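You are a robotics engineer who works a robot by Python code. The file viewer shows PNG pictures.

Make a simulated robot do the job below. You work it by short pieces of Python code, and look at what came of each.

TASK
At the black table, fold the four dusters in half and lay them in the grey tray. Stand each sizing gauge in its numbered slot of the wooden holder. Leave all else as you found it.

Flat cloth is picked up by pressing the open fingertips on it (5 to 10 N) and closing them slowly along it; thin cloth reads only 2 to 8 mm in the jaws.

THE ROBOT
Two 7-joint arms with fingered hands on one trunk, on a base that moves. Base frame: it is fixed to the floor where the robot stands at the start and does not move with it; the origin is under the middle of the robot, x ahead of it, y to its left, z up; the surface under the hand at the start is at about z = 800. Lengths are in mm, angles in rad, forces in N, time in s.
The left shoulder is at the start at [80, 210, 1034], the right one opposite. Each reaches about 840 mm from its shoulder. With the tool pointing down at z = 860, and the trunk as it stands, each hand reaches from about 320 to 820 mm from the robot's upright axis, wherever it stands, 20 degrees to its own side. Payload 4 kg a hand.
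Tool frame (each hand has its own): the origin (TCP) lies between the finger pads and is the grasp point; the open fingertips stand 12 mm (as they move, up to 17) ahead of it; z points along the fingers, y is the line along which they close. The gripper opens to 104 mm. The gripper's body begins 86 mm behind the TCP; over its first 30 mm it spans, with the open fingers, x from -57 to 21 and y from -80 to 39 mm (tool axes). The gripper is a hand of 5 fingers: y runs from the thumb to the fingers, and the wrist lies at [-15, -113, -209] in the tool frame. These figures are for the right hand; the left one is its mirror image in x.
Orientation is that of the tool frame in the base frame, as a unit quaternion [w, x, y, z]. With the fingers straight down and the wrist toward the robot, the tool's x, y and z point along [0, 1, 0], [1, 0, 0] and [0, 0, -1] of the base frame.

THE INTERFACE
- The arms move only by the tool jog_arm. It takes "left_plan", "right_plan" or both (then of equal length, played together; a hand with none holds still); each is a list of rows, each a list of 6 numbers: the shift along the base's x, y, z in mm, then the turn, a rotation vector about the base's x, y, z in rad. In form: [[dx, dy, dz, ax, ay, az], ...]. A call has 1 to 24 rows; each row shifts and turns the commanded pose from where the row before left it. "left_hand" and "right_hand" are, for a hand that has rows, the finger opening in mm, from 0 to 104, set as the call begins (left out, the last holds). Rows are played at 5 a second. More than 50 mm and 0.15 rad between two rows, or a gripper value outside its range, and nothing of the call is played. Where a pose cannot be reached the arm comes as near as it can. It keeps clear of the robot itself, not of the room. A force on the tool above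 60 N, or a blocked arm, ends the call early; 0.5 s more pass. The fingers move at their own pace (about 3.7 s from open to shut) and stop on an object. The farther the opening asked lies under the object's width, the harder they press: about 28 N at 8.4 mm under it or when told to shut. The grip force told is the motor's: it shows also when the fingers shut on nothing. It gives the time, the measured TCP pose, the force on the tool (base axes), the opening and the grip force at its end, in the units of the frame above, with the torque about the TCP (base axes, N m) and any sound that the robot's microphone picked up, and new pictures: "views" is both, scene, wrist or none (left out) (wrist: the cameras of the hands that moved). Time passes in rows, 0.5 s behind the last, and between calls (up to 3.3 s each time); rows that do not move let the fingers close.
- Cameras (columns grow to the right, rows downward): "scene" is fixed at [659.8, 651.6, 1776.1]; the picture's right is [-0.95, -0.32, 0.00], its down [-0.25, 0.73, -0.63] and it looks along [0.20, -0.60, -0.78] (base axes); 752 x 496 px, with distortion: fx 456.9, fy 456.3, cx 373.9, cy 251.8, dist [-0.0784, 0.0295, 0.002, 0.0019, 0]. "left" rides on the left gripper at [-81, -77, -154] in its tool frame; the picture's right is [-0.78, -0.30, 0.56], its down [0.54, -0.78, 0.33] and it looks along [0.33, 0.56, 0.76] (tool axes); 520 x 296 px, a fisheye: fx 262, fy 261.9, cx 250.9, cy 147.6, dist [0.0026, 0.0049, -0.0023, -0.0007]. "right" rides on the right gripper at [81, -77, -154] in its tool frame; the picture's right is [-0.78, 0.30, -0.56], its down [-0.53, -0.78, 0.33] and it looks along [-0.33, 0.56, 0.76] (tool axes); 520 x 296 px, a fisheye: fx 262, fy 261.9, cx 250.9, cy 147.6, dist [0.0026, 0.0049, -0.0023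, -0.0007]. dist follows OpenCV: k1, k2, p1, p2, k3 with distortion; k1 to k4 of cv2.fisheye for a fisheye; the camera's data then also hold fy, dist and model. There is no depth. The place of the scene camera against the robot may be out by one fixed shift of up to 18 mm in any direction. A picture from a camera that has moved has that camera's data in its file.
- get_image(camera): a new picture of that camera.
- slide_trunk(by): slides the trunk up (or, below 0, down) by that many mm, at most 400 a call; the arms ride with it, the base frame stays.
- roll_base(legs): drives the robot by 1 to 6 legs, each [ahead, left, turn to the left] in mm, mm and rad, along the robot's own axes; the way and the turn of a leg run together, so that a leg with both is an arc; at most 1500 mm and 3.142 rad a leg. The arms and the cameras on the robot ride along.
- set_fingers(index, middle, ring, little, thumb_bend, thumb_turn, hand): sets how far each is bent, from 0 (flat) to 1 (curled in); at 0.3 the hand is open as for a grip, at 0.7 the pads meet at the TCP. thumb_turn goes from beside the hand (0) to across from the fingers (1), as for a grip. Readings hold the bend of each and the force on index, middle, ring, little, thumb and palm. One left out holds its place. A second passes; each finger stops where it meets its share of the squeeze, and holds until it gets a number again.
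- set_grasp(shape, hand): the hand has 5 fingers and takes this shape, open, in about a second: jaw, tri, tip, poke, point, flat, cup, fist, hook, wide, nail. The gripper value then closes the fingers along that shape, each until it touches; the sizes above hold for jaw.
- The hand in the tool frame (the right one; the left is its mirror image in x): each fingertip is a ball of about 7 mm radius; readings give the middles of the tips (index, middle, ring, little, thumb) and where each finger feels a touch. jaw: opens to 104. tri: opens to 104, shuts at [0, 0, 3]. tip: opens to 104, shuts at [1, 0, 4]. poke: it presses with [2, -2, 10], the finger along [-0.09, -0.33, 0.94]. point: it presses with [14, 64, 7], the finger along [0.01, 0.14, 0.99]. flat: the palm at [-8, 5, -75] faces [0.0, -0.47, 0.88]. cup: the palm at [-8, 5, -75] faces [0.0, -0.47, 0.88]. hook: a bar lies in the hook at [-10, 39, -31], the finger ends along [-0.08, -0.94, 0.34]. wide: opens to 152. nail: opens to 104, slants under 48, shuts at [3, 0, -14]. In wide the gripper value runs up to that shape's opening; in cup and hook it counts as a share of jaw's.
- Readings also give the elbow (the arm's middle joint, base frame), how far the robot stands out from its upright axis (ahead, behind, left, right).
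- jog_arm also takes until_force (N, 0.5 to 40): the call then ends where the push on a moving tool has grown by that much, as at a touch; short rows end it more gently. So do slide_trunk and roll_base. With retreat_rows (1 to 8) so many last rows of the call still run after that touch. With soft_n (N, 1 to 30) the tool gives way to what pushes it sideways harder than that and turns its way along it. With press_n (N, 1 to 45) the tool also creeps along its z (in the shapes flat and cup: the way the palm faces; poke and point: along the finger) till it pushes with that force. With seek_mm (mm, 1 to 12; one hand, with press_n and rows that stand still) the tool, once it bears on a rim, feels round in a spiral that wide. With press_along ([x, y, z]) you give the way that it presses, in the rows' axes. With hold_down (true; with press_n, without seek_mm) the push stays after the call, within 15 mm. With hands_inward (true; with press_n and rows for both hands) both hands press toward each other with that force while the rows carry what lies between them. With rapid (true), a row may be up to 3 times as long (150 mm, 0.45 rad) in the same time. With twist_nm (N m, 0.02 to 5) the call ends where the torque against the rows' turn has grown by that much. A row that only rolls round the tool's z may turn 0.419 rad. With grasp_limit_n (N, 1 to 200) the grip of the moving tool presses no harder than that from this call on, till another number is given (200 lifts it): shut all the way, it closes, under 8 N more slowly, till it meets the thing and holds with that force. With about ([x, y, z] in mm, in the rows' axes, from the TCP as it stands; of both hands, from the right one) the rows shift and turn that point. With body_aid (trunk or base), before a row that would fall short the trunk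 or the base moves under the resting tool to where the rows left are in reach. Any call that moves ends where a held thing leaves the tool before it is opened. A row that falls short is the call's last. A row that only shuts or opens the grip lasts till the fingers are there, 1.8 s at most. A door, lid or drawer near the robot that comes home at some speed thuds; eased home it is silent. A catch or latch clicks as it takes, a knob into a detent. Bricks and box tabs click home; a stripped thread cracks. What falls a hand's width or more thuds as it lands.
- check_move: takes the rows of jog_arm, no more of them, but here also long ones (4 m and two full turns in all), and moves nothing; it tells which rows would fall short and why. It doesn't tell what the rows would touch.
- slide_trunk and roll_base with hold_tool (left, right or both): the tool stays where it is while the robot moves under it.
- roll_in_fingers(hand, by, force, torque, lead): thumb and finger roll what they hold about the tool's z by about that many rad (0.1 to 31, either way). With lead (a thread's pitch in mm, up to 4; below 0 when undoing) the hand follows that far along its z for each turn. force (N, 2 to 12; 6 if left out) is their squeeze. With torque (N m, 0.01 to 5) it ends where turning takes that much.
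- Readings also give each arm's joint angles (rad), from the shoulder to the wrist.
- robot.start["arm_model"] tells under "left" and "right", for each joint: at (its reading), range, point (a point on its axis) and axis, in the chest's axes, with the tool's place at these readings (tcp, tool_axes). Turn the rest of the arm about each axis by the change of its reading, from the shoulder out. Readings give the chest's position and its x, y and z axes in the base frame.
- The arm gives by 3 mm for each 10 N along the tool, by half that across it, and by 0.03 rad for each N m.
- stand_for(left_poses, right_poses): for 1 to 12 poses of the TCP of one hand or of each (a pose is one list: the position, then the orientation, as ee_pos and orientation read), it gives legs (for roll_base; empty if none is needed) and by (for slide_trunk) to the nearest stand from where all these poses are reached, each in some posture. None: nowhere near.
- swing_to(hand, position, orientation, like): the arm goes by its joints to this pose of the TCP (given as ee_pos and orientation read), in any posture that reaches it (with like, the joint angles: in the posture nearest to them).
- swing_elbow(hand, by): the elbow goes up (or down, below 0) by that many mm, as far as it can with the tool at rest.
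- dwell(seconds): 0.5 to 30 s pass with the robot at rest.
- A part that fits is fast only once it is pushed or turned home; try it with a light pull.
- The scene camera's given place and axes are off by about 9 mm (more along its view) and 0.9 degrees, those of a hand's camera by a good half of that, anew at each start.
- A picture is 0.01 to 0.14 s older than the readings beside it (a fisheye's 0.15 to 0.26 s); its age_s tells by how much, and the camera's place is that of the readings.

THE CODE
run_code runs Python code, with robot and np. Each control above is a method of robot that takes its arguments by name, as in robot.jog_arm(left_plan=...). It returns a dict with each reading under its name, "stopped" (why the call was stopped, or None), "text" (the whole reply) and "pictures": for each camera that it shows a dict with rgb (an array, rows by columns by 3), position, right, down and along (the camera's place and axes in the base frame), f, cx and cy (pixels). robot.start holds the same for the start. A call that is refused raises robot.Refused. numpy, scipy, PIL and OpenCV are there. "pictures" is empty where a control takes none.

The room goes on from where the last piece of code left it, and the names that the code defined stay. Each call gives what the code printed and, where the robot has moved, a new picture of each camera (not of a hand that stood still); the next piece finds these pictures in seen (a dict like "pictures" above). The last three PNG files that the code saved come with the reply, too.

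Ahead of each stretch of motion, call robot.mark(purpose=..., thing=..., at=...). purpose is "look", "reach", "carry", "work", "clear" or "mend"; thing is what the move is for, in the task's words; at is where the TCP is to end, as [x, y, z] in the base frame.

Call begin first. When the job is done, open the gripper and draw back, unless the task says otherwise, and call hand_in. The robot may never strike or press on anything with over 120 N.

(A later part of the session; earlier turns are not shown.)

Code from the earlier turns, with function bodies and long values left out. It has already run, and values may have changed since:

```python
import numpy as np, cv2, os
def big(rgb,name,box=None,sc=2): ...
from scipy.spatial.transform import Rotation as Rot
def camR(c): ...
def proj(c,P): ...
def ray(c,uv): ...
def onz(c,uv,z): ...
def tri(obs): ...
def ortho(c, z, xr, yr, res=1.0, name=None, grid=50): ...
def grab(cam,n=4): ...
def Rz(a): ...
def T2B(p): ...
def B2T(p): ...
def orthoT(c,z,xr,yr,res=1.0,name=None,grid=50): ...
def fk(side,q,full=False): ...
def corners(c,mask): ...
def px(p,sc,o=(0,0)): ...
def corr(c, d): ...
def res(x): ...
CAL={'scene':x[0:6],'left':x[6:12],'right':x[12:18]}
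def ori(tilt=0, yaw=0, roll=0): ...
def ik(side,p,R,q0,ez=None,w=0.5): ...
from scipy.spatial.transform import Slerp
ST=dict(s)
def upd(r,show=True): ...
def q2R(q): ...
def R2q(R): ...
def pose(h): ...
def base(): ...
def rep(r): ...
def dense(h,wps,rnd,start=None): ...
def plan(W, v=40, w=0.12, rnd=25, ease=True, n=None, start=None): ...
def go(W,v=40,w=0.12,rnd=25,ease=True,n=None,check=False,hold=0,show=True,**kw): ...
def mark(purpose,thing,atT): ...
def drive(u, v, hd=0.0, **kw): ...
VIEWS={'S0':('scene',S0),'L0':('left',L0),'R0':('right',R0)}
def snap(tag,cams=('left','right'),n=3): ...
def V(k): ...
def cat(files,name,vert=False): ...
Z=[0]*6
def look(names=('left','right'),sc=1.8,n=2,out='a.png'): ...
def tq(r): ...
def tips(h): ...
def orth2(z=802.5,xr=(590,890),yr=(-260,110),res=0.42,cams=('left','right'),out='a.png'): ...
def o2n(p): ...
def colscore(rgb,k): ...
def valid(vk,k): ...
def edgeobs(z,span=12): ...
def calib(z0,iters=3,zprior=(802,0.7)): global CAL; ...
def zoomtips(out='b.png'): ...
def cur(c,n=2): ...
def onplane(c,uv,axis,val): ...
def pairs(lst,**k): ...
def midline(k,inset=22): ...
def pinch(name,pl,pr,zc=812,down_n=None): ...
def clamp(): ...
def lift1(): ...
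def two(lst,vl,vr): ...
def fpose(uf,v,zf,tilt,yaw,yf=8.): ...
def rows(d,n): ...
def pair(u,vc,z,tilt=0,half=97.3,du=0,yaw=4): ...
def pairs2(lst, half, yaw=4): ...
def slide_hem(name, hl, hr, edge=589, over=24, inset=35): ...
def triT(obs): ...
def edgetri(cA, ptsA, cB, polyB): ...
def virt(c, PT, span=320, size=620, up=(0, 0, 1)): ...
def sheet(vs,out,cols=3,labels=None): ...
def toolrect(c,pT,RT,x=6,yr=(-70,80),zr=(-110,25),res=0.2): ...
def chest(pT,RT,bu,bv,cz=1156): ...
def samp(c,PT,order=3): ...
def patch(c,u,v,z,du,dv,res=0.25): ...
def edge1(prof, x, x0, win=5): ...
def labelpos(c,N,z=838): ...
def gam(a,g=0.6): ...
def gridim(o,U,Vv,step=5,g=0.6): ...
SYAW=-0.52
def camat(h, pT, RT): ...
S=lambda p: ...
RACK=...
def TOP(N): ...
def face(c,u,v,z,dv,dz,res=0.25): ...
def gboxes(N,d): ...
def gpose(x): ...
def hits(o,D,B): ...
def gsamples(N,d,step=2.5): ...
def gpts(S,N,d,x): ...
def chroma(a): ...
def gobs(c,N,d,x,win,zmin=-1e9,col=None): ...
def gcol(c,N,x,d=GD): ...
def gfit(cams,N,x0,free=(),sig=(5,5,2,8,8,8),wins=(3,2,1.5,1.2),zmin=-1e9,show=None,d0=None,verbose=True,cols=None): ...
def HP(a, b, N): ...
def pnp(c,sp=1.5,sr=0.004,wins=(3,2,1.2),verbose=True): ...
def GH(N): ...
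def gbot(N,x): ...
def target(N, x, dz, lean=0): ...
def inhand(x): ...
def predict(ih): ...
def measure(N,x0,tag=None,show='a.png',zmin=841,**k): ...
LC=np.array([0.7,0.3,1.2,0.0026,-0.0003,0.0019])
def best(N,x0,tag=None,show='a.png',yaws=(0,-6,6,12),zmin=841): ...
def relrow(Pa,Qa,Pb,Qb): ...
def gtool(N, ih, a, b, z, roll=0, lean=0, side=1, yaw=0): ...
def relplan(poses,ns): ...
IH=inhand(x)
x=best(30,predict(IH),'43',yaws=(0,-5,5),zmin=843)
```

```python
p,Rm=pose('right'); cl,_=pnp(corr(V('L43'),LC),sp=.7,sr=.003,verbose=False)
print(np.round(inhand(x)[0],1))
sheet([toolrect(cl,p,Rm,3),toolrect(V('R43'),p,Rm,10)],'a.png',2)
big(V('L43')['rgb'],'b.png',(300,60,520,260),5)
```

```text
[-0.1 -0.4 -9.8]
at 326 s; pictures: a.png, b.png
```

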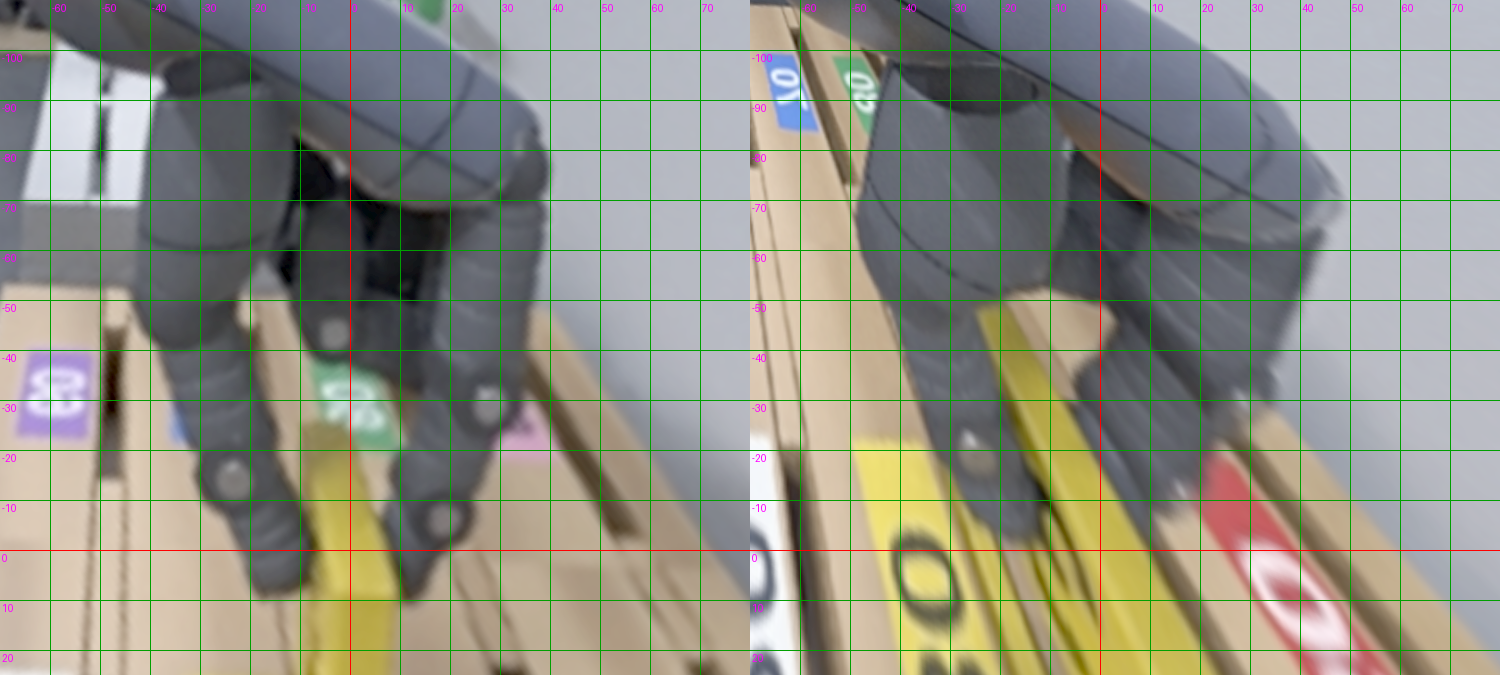

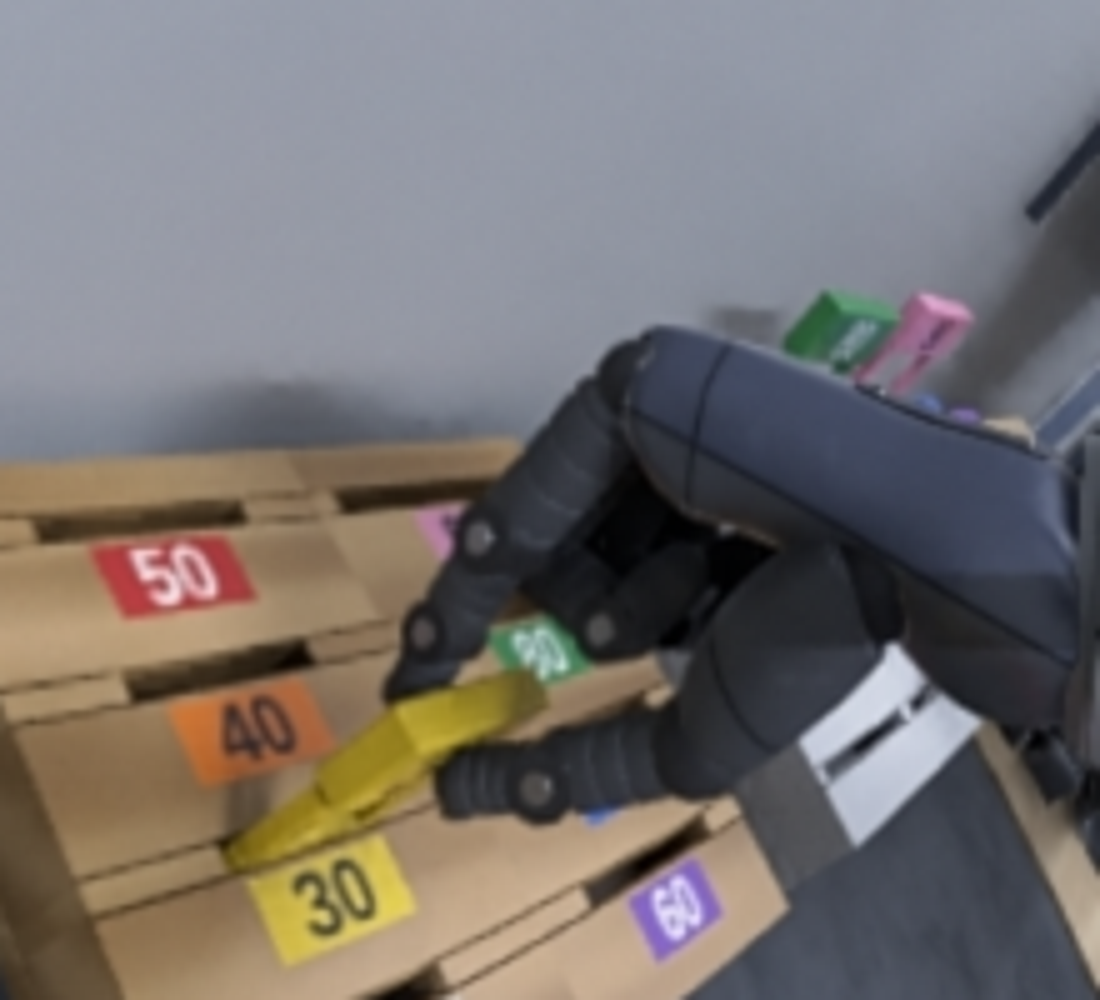

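```python
for N,M in((20,30),(50,40),(60,70),(90,80)): RACK[N]=(RACK[M][0]-2,RACK[M][1]-139.5)
WHERE={N:np.array([*RACK[N],TOP(N)]) for N in RACK}; WHERE[30]=np.array([1001,420.3,903.1])
def handpts(op):
    e=(op-10)/2
    H=[(0,10+e,4,7),(0,18+e,-6,7),(3,27+.9*e,-29,8),(5,29+.4*e,-50,9),(0,-13-e,3,7),(0,-23-e,-14,8),(0,-31-.6*e,-40,10),(0,-28,-65,18)]
    H+=[(x_,31,-76,10) for x_ in(10,-10,-30,-48)]+[(x_,y_,z_,8) for x_ in(-10,-27,-44) for y_,z_ in((-3,-42),(20,-36))]+[(81,-77,-154,32)]
    return np.array(H,float)
def clearance(rowsT,op,held=None,ih=None,skip=()):
    P,Q=pose('right'); H=handpts(op); out={}
    OB={N:(w-[5,N/2+12,w[2]-840],w+[5,N/2+12,0]) for N,w in WHERE.items() if N!=held and N not in skip}
    OB['wall']=(np.array([1131,-500,0]),np.array([1200,900,2000])); OB['holder']=(np.array([910,208,800]),np.array([1117,490,840.2])); OB['rack']=(np.array([903,-148,800]),np.array([1110,134,841]))
    if held:
        W=held/2+12; G=np.array([[0,b,-c*GH(held)] for b in np.linspace(-W,W,7) for c in np.linspace(0,1,9)])@ih[1].T+ih[0]; H=np.r_[H,np.c_[G,np.full(len(G),4)]]
    for i,row in enumerate(rowsT):
        for k in range(5):
            P=P+B2T(np.array(row[:3]))/5; Q=Rot.from_rotvec(B2T(np.array(row[3:]))/5).as_matrix()@Q; X=H[:,:3]@Q.T+P
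            for n,(a,b) in OB.items():
                d=(np.linalg.norm(np.maximum(np.maximum(a-X,X-b),0),axis=1)-H[:,3]).min()
                if d<out.get(n,(25,))[0]: out[n]=(round(d,1),i)
    return {k:(float(a),b) for k,(a,b) in out.items()}
def leave_to(N,prev,via,dz=24,op=21,tilt=3,run=True,back=0):
    P,Q=pose('right'); Rg=ori(tilt,-0.8); tgt=np.array([RACK[N][0]+1,RACK[N][1],TOP(N)+dz])
    pl=plan({'right':[(P+[-back,0,38],Q)]+[(p,Rg) for p in via]+[(tgt,Rg)]},44,0.12,22)['right']
    pl=[[*T2B([-back/2,0,0]).tolist(),0,0,0]]*2+plan({'right':[(P+[-back,0,38],Q)]+[(p,Rg) for p in via]+[(tgt,Rg)]},44,0.12,22,start={'right':(P-[back,0,0],Q)})['right']
    print(len(pl),'rows; clear',clearance(pl,op,skip=(prev,)))
    if run:
        mark('clear','sizing gauge %d'%prev,P+[0,0,38]); mark('reach','sizing gauge %d'%N,tgt)
        return upd(robot.jog_arm(right_plan=pl,right_hand=op))
leave_to(70,30,[[1015,330,965],[1038,130,978]],run=False)
```

```text
14 rows; clear {70: (16.5, 13), 80: (20.3, 13)}
at 326 s; pictures: none, as the robot has not moved
```

```python
def release(N,op=21,back=0):
    P,Q=pose('right'); mark('clear','sizing gauge %d'%N,P+[-back,0,32])
    return upd(robot.jog_arm(right_plan=rows([-back,0,0],2)+rows([0,0,6],1)+rows([0,0,26],2),right_hand=op))
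def goto(N,via,dz=22,op=21,tilt=3,run=True):
    Rg=ori(tilt,-0.8); tgt=np.array([RACK[N][0]+1,RACK[N][1],TOP(N)+dz])
    pl=plan({'right':[(p,Rg) for p in via]+[(tgt,Rg)]},44,0.12,25)['right']; cl_=clearance(pl,op)
    print(len(pl),'rows; clear',cl_)
    if run and min([a for a,b in cl_.values()]+[99])>2:
        mark('reach','sizing gauge %d'%N,tgt); return upd(robot.jog_arm(right_plan=pl))
release(30)
goto(70,[[1008,380,960],[1038,140,978]])
```

```text
t 328.3 stopped: None base [381.734 353.159   0.008]
  left [1025.2  581.   915.1] rot [-55.3   0.   -0. ] F [-4.2  1.2  1.4] gap 22.8 grip 0.0 ff [0.1, 0.0, 0.0, 0.0, 0.0, 0.0] q [ 0.79  0.94 -0.86  1.01  1.6  -1.08  0.06] elb [614. 744. 969.]
  right [1000.9  421.1  924.5] rot [ 4.8 -2.5 -0.6] F [-1.6 -0.   1.3] gap 20.1 grip 0.1 ff [0.0, 0.0, 0.1, 0.0, 0.1, 0.0] q [-0.11  1.09 -0.84  1.17  0.28 -1.45  0.91] elb [ 724.  159. 1006.]
11 rows; clear {30: (16.1, 0), 70: (14.8, 10), 80: (19.1, 10)}
t 331.4 stopped: None base [381.734 353.159   0.006]
  left [1025.3  580.2  915.3] rot [-55.1   0.    0.1] F [-3.9  1.8  1.1] gap 22.8 grip 0.0 ff [0.0, 0.0, 0.0, 0.0, 0.0, 0.0] q [ 0.79  0.94 -0.86  1.01  1.6  -1.08  0.06] elb [614. 744. 968.]
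  right [1040.2   60.2  964.9] rot [ 0.2 -2.9 -0.4] F [-0.5  0.4  1.7] gap 20.1 grip 0.1 ff [0.0, 0.0, 0.0, 0.0, 0.1, 0.0] q [ 0.61  1.08 -0.67  1.27  0.58 -1.42  0.16] elb [ 670.  -10. 1001.]
at 331 s; pictures: scene, right
```

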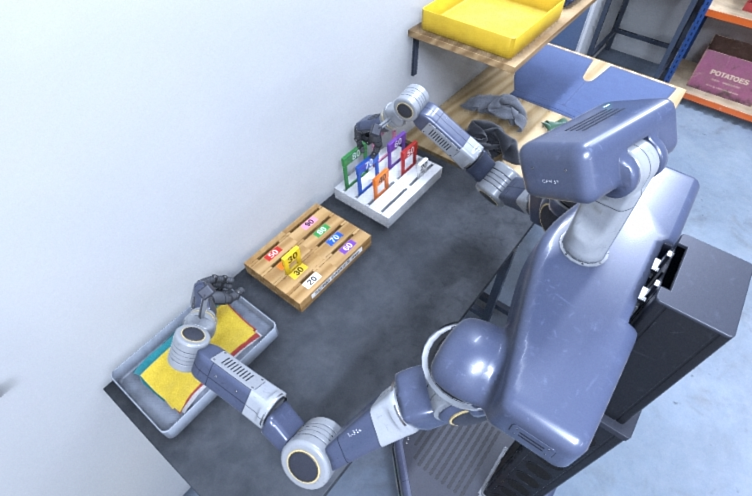

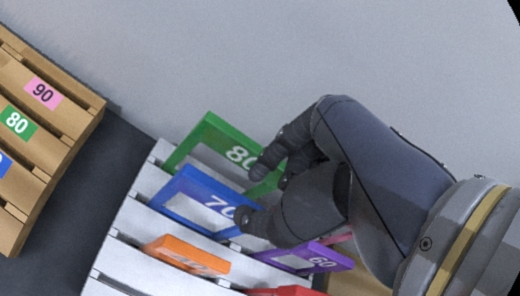

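```python
def rackfit(N,tag=None,show='a.png'):
    a,b=grab('right',6),grab('left',6)
    if tag: VIEWS['R'+tag]=('right',a); VIEWS['L'+tag]=('left',b)
    cr=corr(a,CAL['right'])
    x,_=gfit([cr],N,[*RACK[N],TOP(N),0,-.8,0],sig=(3,4,.5,1,.7,.3),wins=(4,3,2,1.2),zmin=846,show=show); return x
x=rackfit(70,'44')
for N in(80,90):
    try: gfit([V('R44')],N,[*RACK[N],TOP(N),0,-.8,0],sig=(3,4,.5,1,.7,.3),wins=(4,3,2,1.2),zmin=846)
    except Exception as e: print(N,e)
look(out='b.png')
```

```text
70 n [143] res 0.09 x [1041.2   63.   943.    -3.4   -0.5    0.2] sd [0.6 0.3 1.1 0.5 0.2 0.3] {}
80 n [139] res 0.13 x [1088.5   62.4  952.9   -2.3   -0.8   -0.2] sd [0.7 0.2 0.8 0.7 0.3 0.2] {}
90 n [19] res 0.48 x [1079.1 -102.5  962.6    5.4   -0.7   -0. ] sd [1.6 4.8 1.  1.5 1.4 0.6] {}
at 331 s; pictures: a.png, b.png
```

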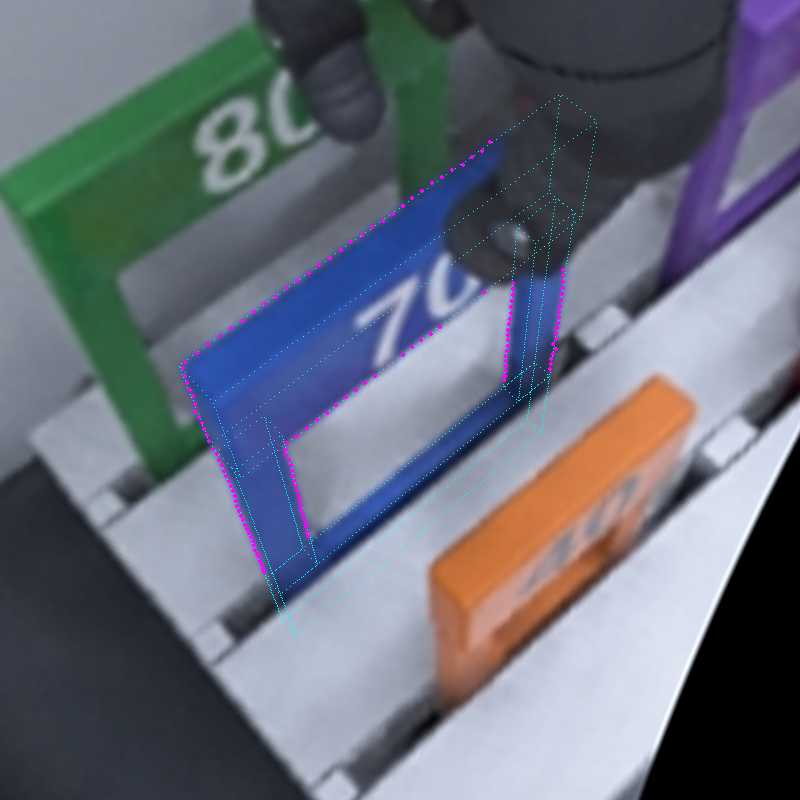

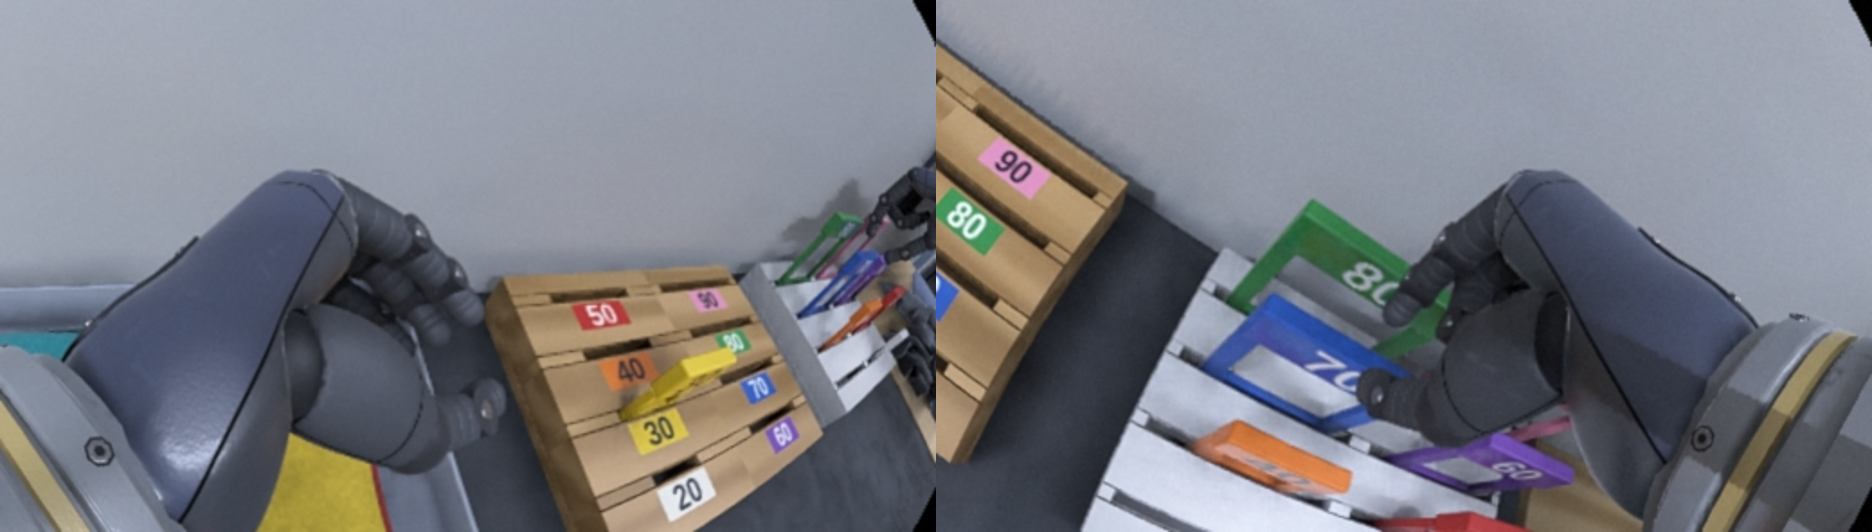

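```python
def pick(N,x,shift=2,F=6,off=-1.5):
    P,Q=pose('right'); tgt=np.array([x[0]+off,x[1],TOP(N)-8]); d=tgt-P
    mark('reach','sizing gauge %d'%N,tgt)
    pl=rows([d[0],d[1],-8],1)+rows([0,0,d[2]+8+4],4)+rows([0,0,-4],1)
    print('clear',clearance(pl,20,skip=(N,)))
    r=upd(robot.jog_arm(right_plan=pl,until_force=7),False)
    if r['stopped']: rep(r); return None
    r=upd(robot.jog_arm(right_plan=rows([-shift,0,0],2)+[Z]*2,right_hand=0,grasp_limit_n=F))
    print(ST['right_fingertips'][0],ST['right_fingertips'][4]); return r
def lift(N,h=46):
    P,Q=pose('right'); mark('carry','sizing gauge %d'%N,P+[0,0,h])
    r=upd(robot.jog_arm(right_plan=rows([0,0,4],1)+rows([0,0,h-4],5))); print(ST['right_fingertips'][0],ST['right_fingertips'][4]); return r
r=pick(70,x)
if r and min(ST['right_finger forces'][0],ST['right_finger forces'][4])>4: lift(70)
```

```text
clear {80: (8.8, 5), 40: (23.8, 5)}
t 334.9 stopped: None base [381.734 353.159   0.008]
  left [1025.3  580.2  915.3] rot [-55.1   0.    0.1] F [-4.1  1.4  1.2] gap 22.8 grip 0.0 ff [0.0, 0.0, 0.1, 0.0, 0.1, 0.0] q [ 0.79  0.94 -0.86  1.01  1.6  -1.08  0.06] elb [614. 744. 968.]
  right [1037.8   62.7  934.8] rot [ 0.1 -3.  -0.5] F [ 1.6 -0.1  0.7] gap 7.8 grip 5.9 ff [5.6, 0.0, 0.1, 0.0, 5.6, 0.0] q [ 0.61  1.01 -0.69  1.28  0.55 -1.37  0.16] elb [659.  -6. 983.]
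[1.6, 9.1, 4.6] [-0.4, -12.9, 2.4]
t 336.6 stopped: None base [381.734 353.159   0.008]
  left [1025.3  580.2  915.2] rot [-55.1   0.    0.1] F [-4.3  1.5  1.3] gap 22.8 grip 0.1 ff [0.0, 0.0, 0.0, 0.0, 0.1, 0.0] q [ 0.79  0.94 -0.86  1.01  1.6  -1.08  0.06] elb [614. 744. 968.]
  right [1037.7   63.4  980.2] rot [ 0.2 -2.9 -0.4] F [-0.6 -1.5 -1. ] gap 7.8 grip 5.8 ff [5.5, 0.1, 0.0, 0.0, 5.5, 0.0] q [ 0.59  1.1  -0.65  1.28  0.58 -1.47  0.17] elb [ 675.   -9. 1006.]
[1.6, 9.1, 4.6] [-0.4, -12.9, 2.4]
at 337 s; pictures: scene, right
```

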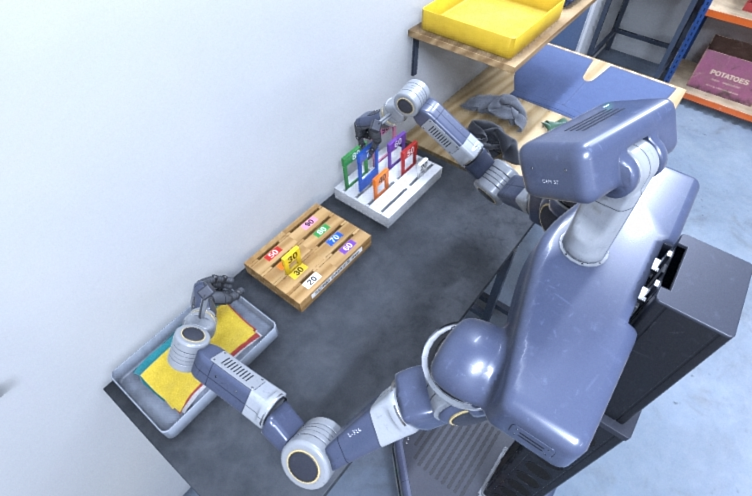

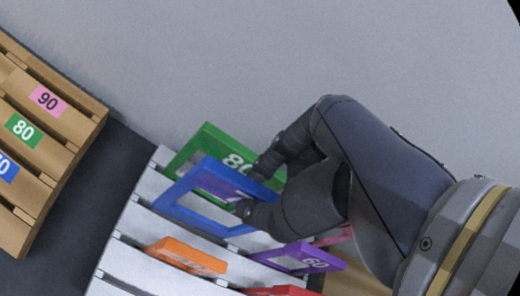

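```python
def heldfit(N,tag=None,show='a.png'):
    a=grab('right',6)
    if tag: VIEWS['R'+tag]=('right',a)
    P,Q=pose('right'); cr=corr(a,CAL['right']); x0=predict((np.array([0,-1.5,-8.5]),ori(3,-.8).T@gpose([0,0,0,0,-.8,0])[1]))
    x,_=gfit([cr],N,x0,sig=(1.5,2,.7,4,4,4),wins=(6,4,3,2,1.2),show=show); return x
x=heldfit(70,'45'); IH=inhand(x); print(np.round(IH[0],1))
```

```text
70 n [208] res 0.16 x [1037.7   61.9  988.1   -1.5    2.6    0.7] sd [0.5 0.3 0.8 0.1 0.2 0.1] {}
[-1.5  0.5 -7.9]
at 337 s; pictures: a.png
```

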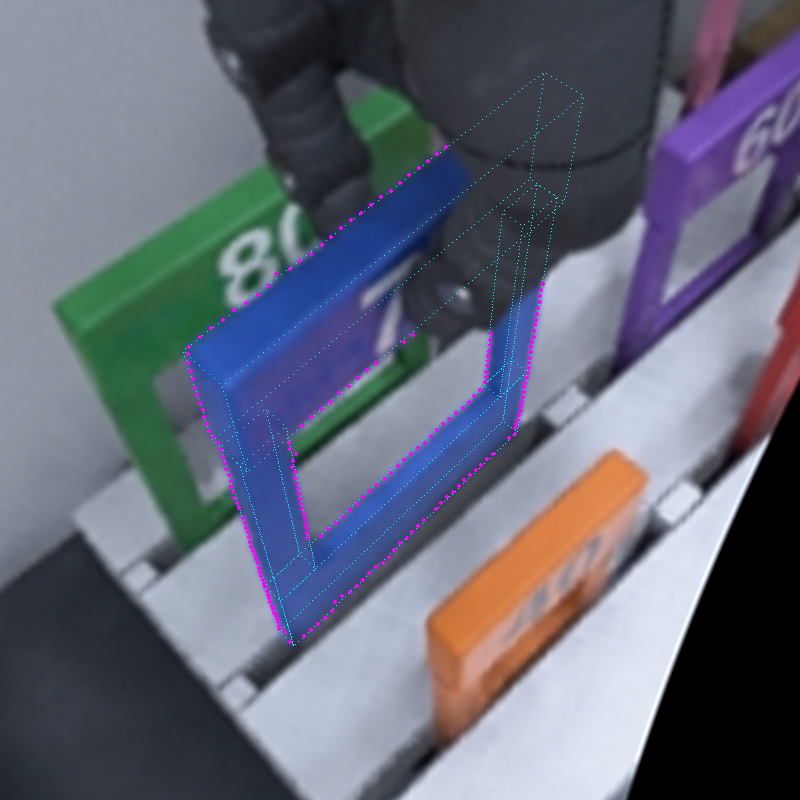

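```python
def ROLL(N): return -np.degrees(np.arcsin(7.5/(N+24)))if N>30 else -7.
def carry(N,via,lean=0,z=7,v=40,run=True):
    P,Q=gtool(N,IH,-.3,N/2+11.5,z,ROLL(N),lean); Q0=pose('right')[1]
    sl=Slerp([0,1],Rot.from_matrix([Q0,Q])); n=len(via)
    pl=plan({'right':[(p,sl(min(1,(i+.3)/max(n-.5,1))).as_matrix()) for i,p in enumerate(via)]+[(P,Q)]},v,0.12,25)['right']
    cl_=clearance(pl,10,N,IH); print(len(pl),'rows to',np.round(P),'; clear',cl_)
    if run and min([a for k,(a,b) in cl_.items() if k!='holder']+[99])>2:
        mark('carry','sizing gauge %d'%N,P); return upd(robot.jog_arm(right_plan=pl))
carry(70,[[1035,130,990],[1002,240,988]])
```

```text
8 rows to [1000.  292.  976.] ; clear {'rack': (9.5, 0), 'holder': (3.0, 7)}
t 339.2 stopped: None base [381.734 353.159   0.008]
  left [1025.2  580.8  915. ] rot [-55.1   0.    0.1] F [-4.6  1.2  1.4] gap 22.8 grip 0.0 ff [0.0, 0.0, 0.0, 0.0, 0.1, 0.0] q [ 0.79  0.94 -0.86  1.01  1.6  -1.08  0.06] elb [614. 744. 969.]
  right [1000.2  290.9  976.3] rot [-5.4 -4.6 -3.5] F [-0.9 -2.6 -0.2] gap 6.3 grip 5.5 ff [5.7, 0.1, 0.0, 0.1, 5.6, 0.1] q [ 0.15  1.13 -0.86  1.4   0.28 -1.67  0.74] elb [ 724.   92. 1015.]
at 339 s; pictures: scene, right
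```

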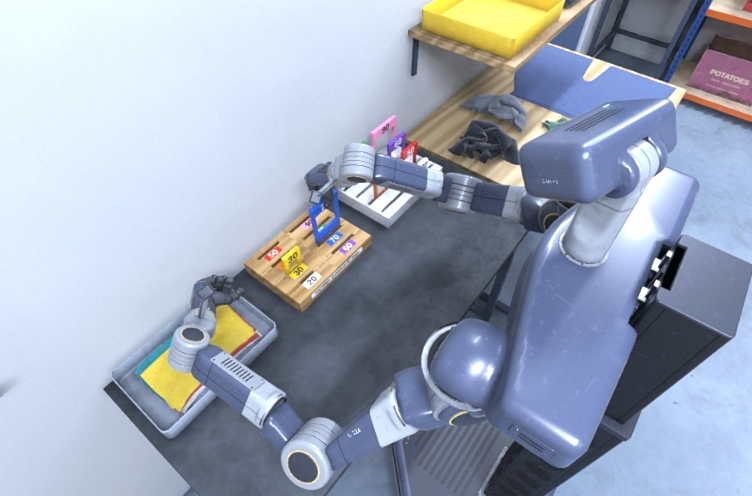

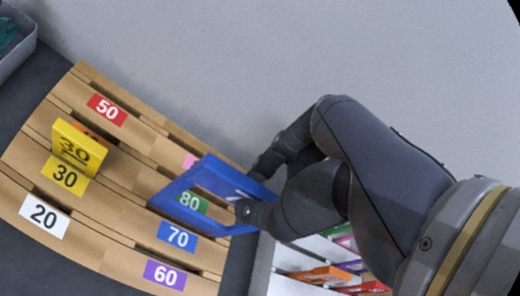

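```python
print(np.round(predict(IH),1)); x=best(70,predict(IH),'46',yaws=(0,-4,4)); IH=inhand(x)
```

```text
[1000.   290.2  984.3    0.1   -0.8   -4.8]
[(357, np.float64(-2.0)), (356, np.float64(-2.0)), (356, np.float64(-2.0))]
70 n [184, 214] res 0.18 x [999.5 290.1 983.7   1.   -2.   -3.1] sd [0.2 0.2 0.3 0.1 0.1 0.1] {}
foot (left, mid, right) from the slot: [[3.0, 49.2, 7.7], [1.8, 2.4, 10.2], [0.6, -44.3, 12.8]]
at 339 s; pictures: a.png
```

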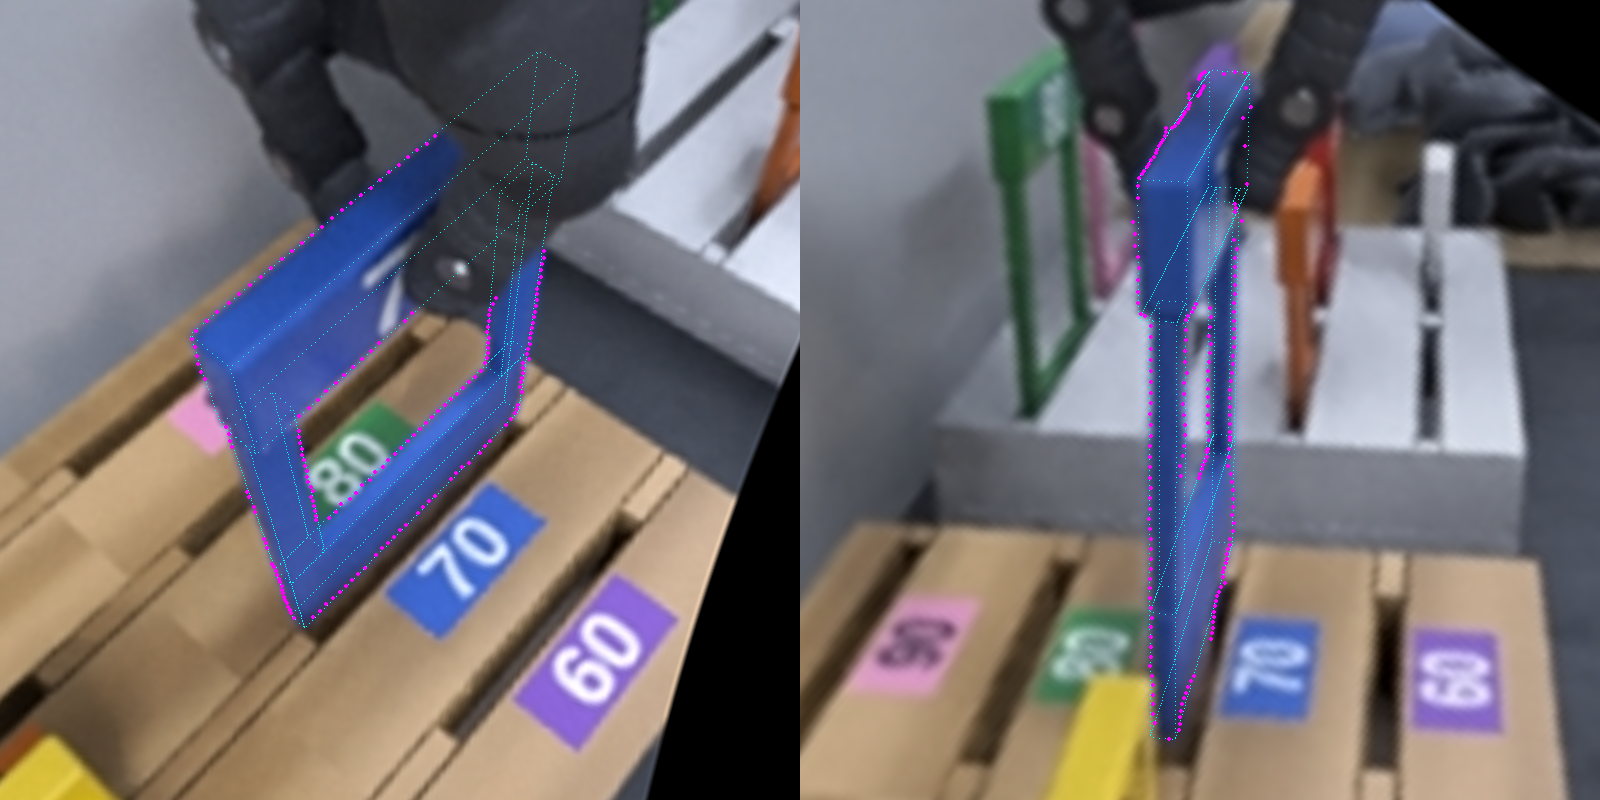

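```python
def aim(N,z=2,lean=0,n=2):
    r=upd(robot.jog_arm(right_plan=relplan([gtool(N,IH,-.3,N/2+11.5,z,ROLL(N),lean)],[n])),False); print('t',ST['clock'],r['stopped'],ST['right_fingertips'][0],ST['right_fingertips'][4])
aim(70,2,0.5)
```

```text
t 339.9 None [1.6, 9.1, 4.6] [1.0, -12.7, 3.2]
at 340 s; pictures: scene, right
```

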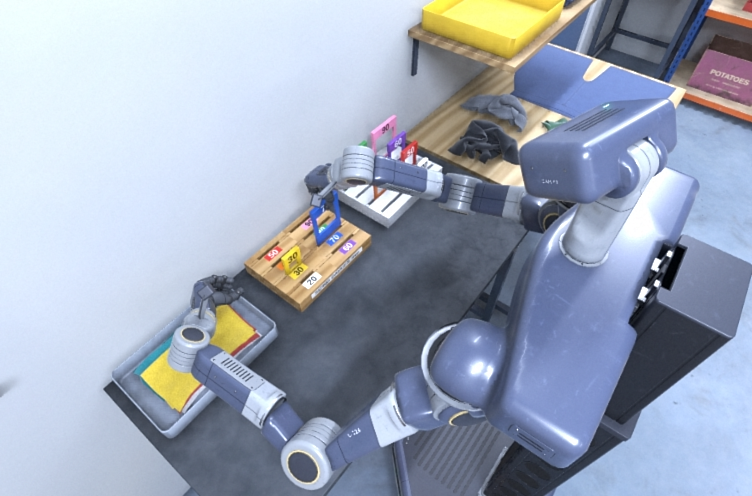

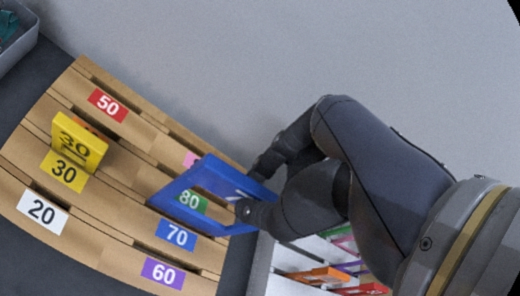

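```python
print(np.round(predict(IH),1),gbot(70,predict(IH)).tolist()); x=best(70,predict(IH),'47',yaws=(0,)); IH=inhand(x)
```

```text
[998.3 291.1 979.2   0.8  -0.5  -4.6] [[0.2, 46.7, 2.2], [0.2, 0.0, 6.0], [0.2, -46.6, 9.7]]
[(296, np.float64(-1.4))]
70 n [168, 206] res 0.24 x [999.7 289.6 979.8   0.9  -1.4  -3.8] sd [0.2 0.2 0.3 0.1 0.1 0.2] {}
foot (left, mid, right) from the slot: [[2.4, 47.1, 3.3], [1.7, 0.4, 6.4], [1.0, -46.3, 9.5]]
at 340 s; pictures: a.png
```

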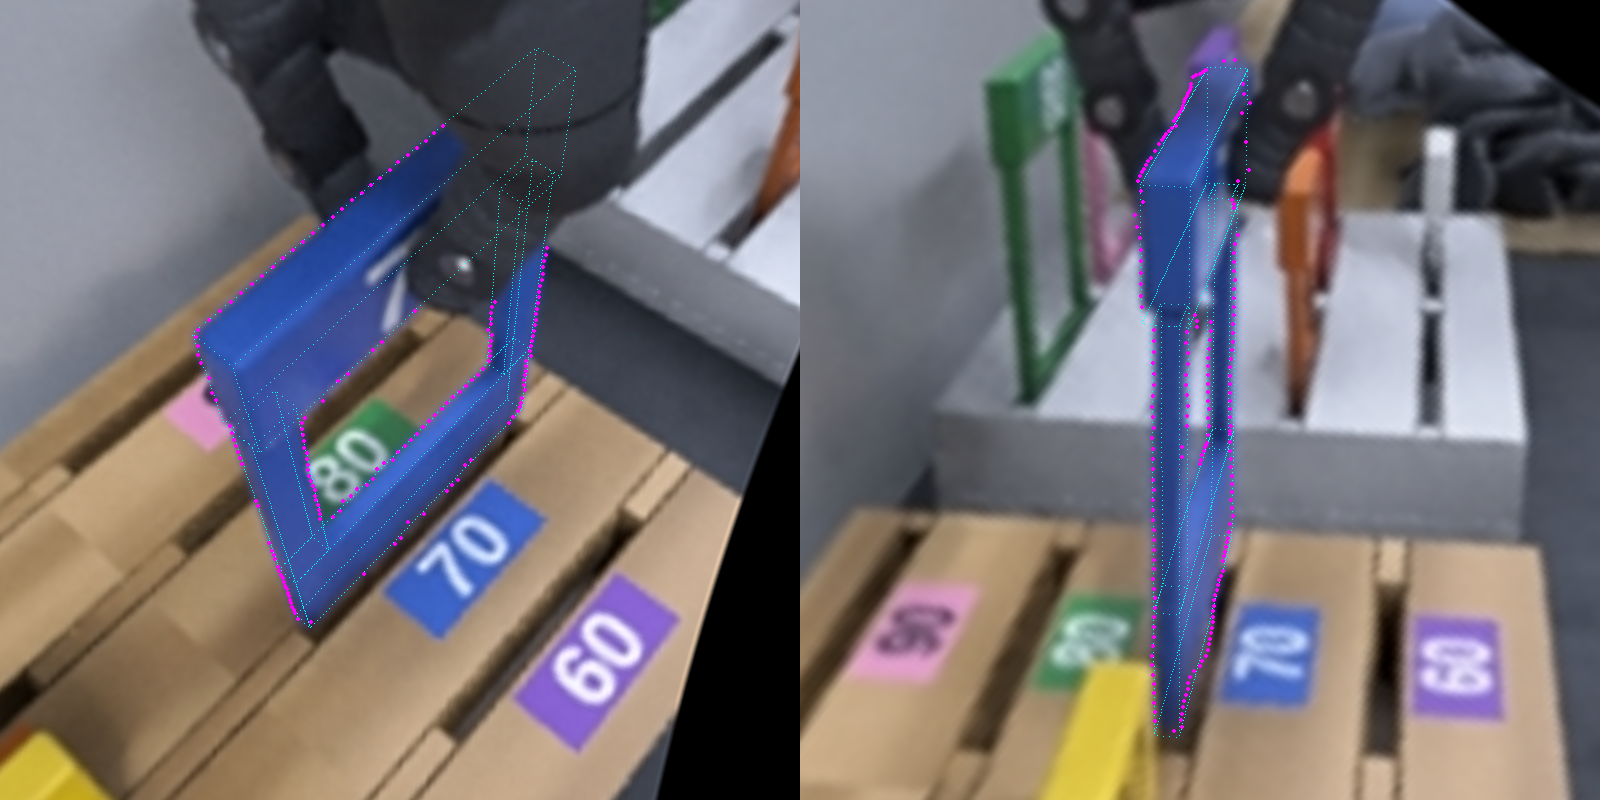

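```python
g=robot.get_image(camera='right'); print(g.get('clock'),g['pictures']['right'].get('age_s'))
r=upd(robot.dwell(seconds=0.5))
print(np.round(predict(IH),1),gbot(70,predict(IH)).tolist()); x=best(70,predict(IH),'47b',yaws=(0,)); IH=inhand(x)
print(robot.get_image(camera='right').get('clock'))
for k in('46','47','47b'):
    pnp(V('R'+k)); pnp(corr(V('L'+k),LC),sp=.7,sr=.003)
```

```text
None 0.186
t 340.4 stopped: None base [381.734 353.159   0.008]
  left [1025.3  580.8  915.1] rot [-55.1   0.    0.1] F [-4.7  0.9  1.2] gap 22.8 grip 0.0 ff [0.1, 0.1, 0.0, 0.0, 0.0, 0.1] q [ 0.79  0.94 -0.86  1.01  1.6  -1.08  0.06] elb [614. 744. 969.]
  right [999.  291.8 971.8] rot [-6.8 -4.5 -2. ] F [ 0.1 -0.1 -0.2] gap 6.3 grip 6.2 ff [5.6, 0.1, 0.1, 0.0, 5.6, 0.1] q [ 0.15  1.12 -0.88  1.4   0.28 -1.66  0.71] elb [ 723.   92. 1014.]
[999.7 289.6 979.8   0.9  -1.4  -3.8] [[2.4, 47.1, 3.3], [1.7, 0.4, 6.4], [1.0, -46.3, 9.5]]
[(303, np.float64(-0.3))]
70 n [159, 180] res 0.18 x [998.8 289.9 978.9   0.6  -0.3  -4.4] sd [0.2 0.3 0.3 0.1 0.1 0.2] {}
foot (left, mid, right) from the slot: [[0.2, 45.9, 2.0], [0.4, -0.7, 5.6], [0.6, -47.4, 9.2]]
None
pnp {20: 27, 30: 26, 40: 2, 50: 21, 60: 8, 70: 15, 80: 5, 90: 8} res 0.08 [-1.1  0.8  0.1] [0.0027 0.0035 0.0004] slots seen off by {20: [-0.2, 0.3], 50: [-0.1, 0.2], 60: [-0.3, -0.1], 90: [-0.3, 0.1]}
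pnp {20: 20, 30: 19, 40: 19, 50: 17, 70: 8, 80: 6, 90: 27} res 0.1 [0.1 0.3 0.1] [ 0.0012 -0.0004 -0.0005] slots seen off by {20: [-0.2, 0.1], 50: [-0.2, 0.1], 60: [-0.3, 0.0], 90: [-0.4, 0.1]}
pnp {20: 27, 30: 26, 40: 2, 50: 21, 60: 8, 70: 13, 80: 5, 90: 8} res 0.1 [ 1.5 -0.5 -0.2] [-0.0021  0.004   0.0177] slots seen off by {20: [-3.6, -0.7], 50: [-5.3, 1.2], 60: [-1.4, -0.2], 90: [-2.6, 2.3]}
pnp {20: 20, 30: 19, 40: 18, 50: 17, 60: 1, 70: 8, 80: 8, 90: 27} res 0.11 [0.  0.3 0.1] [ 0.001  -0.0005 -0.0007] slots seen off by {20: [-0.2, -0.1], 50: [-0.1, -0.2], 60: [-0.4, -0.2], 90: [-0.3, -0.2]}
pnp {20: 27, 30: 26, 50: 21, 60: 9, 70: 17, 80: 6, 90: 9} res 0.07 [-0.2  1.3  0.6] [0.0028 0.0038 0.0004] slots seen off by {20: [-0.3, 1.5], 50: [-0.3, 1.4], 60: [-0.4, 1.2], 90: [-0.6, 1.4]}
pnp {20: 20, 30: 20, 40: 19, 50: 17, 70: 5, 80: 8, 90: 27} res 0.09 [-0.   0.3  0.1] [ 0.0012 -0.0003 -0.0009] slots seen off by {20: [-0.2, -0.0], 50: [-0.2, -0.1], 60: [-0.4, 0.1], 90: [-0.5, 0.1]}
at 340 s; pictures: scene, a.png
```

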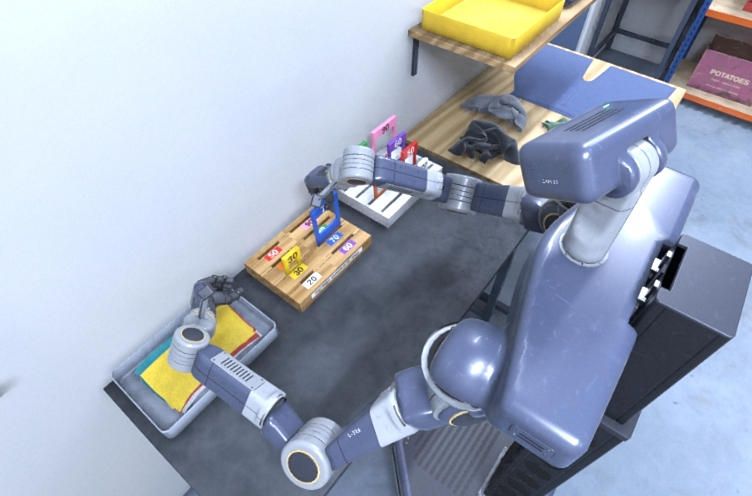

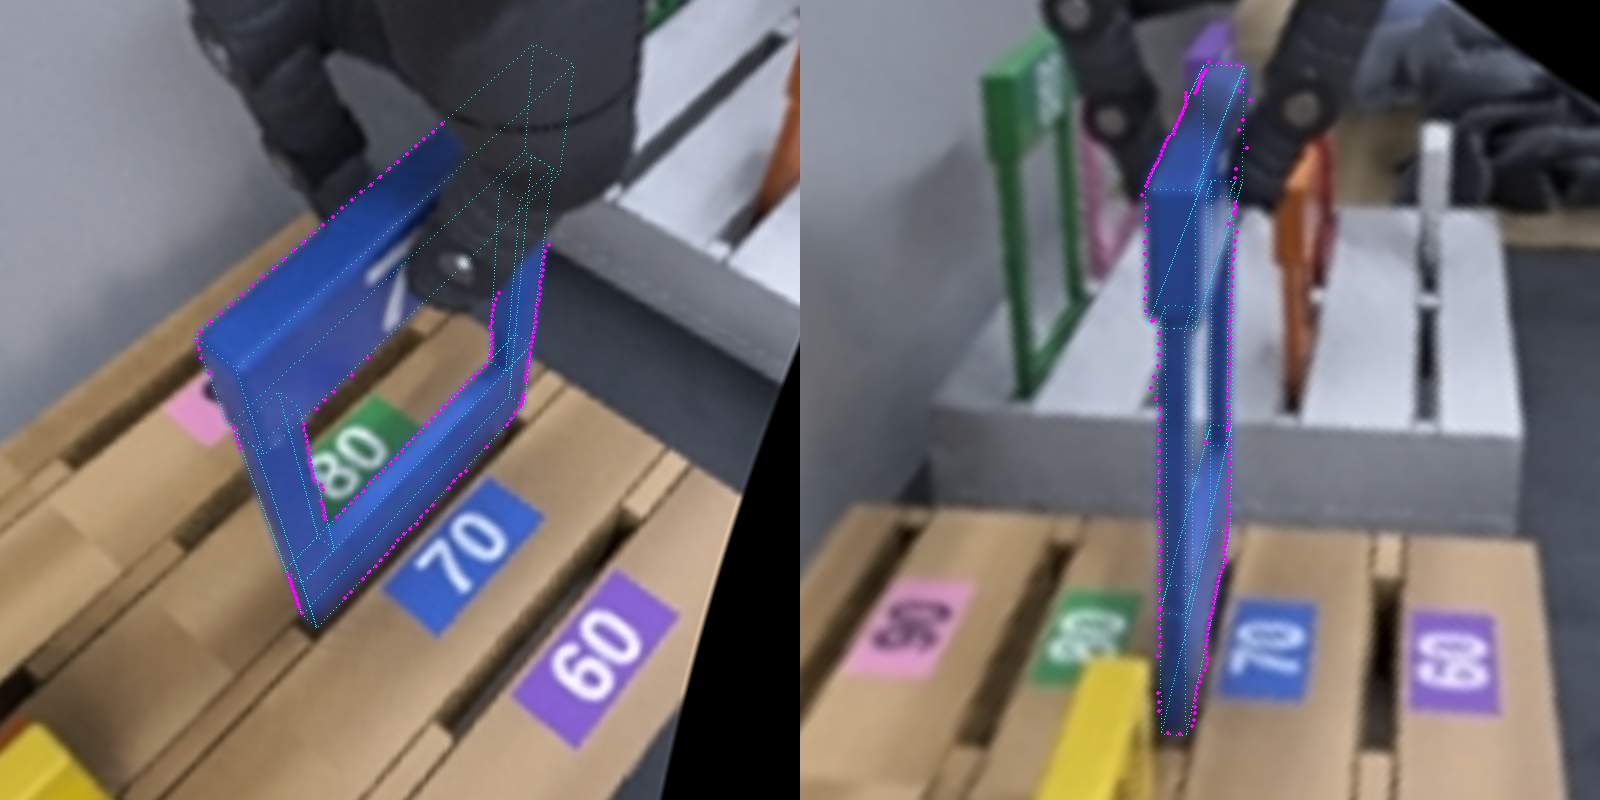

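```python
def enter(N,x,z=-5):
    f=gbot(N,x)[0]; d=Rz(np.radians(SYAW))@np.array([-.3-f[0],N/2+11.8-f[1],0]); print('shift',np.round(d,1))
    r=upd(robot.jog_arm(right_plan=rows(d,1)+rows([0,0,z-f[2]],3)+[Z]*2,until_force=5),False); print('t',ST['clock'],r['stopped'],ST['right_fingertips'][0],ST['right_fingertips'][4])
def check(N,tag,zmin=841,yaws=(0,)):
    global IH
    x0=predict(IH); print('from the readings',np.round(x0,1),gbot(N,x0).tolist()); x=best(N,x0,tag,yaws=yaws,zmin=zmin); IH=inhand(x); return x
enter(70,x); x=check(70,'48')
```

```text
shift [-0.5  0.9  0. ]
t 342.0 None [1.6, 9.1, 4.6] [1.0, -12.7, 3.2]
from the readings [998.5 290.3 971.6   0.6  -0.3  -4.4] [[-0.3, 46.5, -5.3], [-0.1, -0.1, -1.7], [0.1, -46.8, 1.8]]
[(253, np.float64(-0.4))]
70 n [151, 139] res 0.19 x [998.4 290.2 971.5   0.6  -0.4  -4.3] sd [0.2 0.2 0.3 0.1 0.1 0.2] {}
foot (left, mid, right) from the slot: [[-0.3, 46.6, -5.3], [-0.2, -0.1, -1.9], [-0.0, -46.7, 1.6]]
at 342 s; pictures: scene, right, a.png
```

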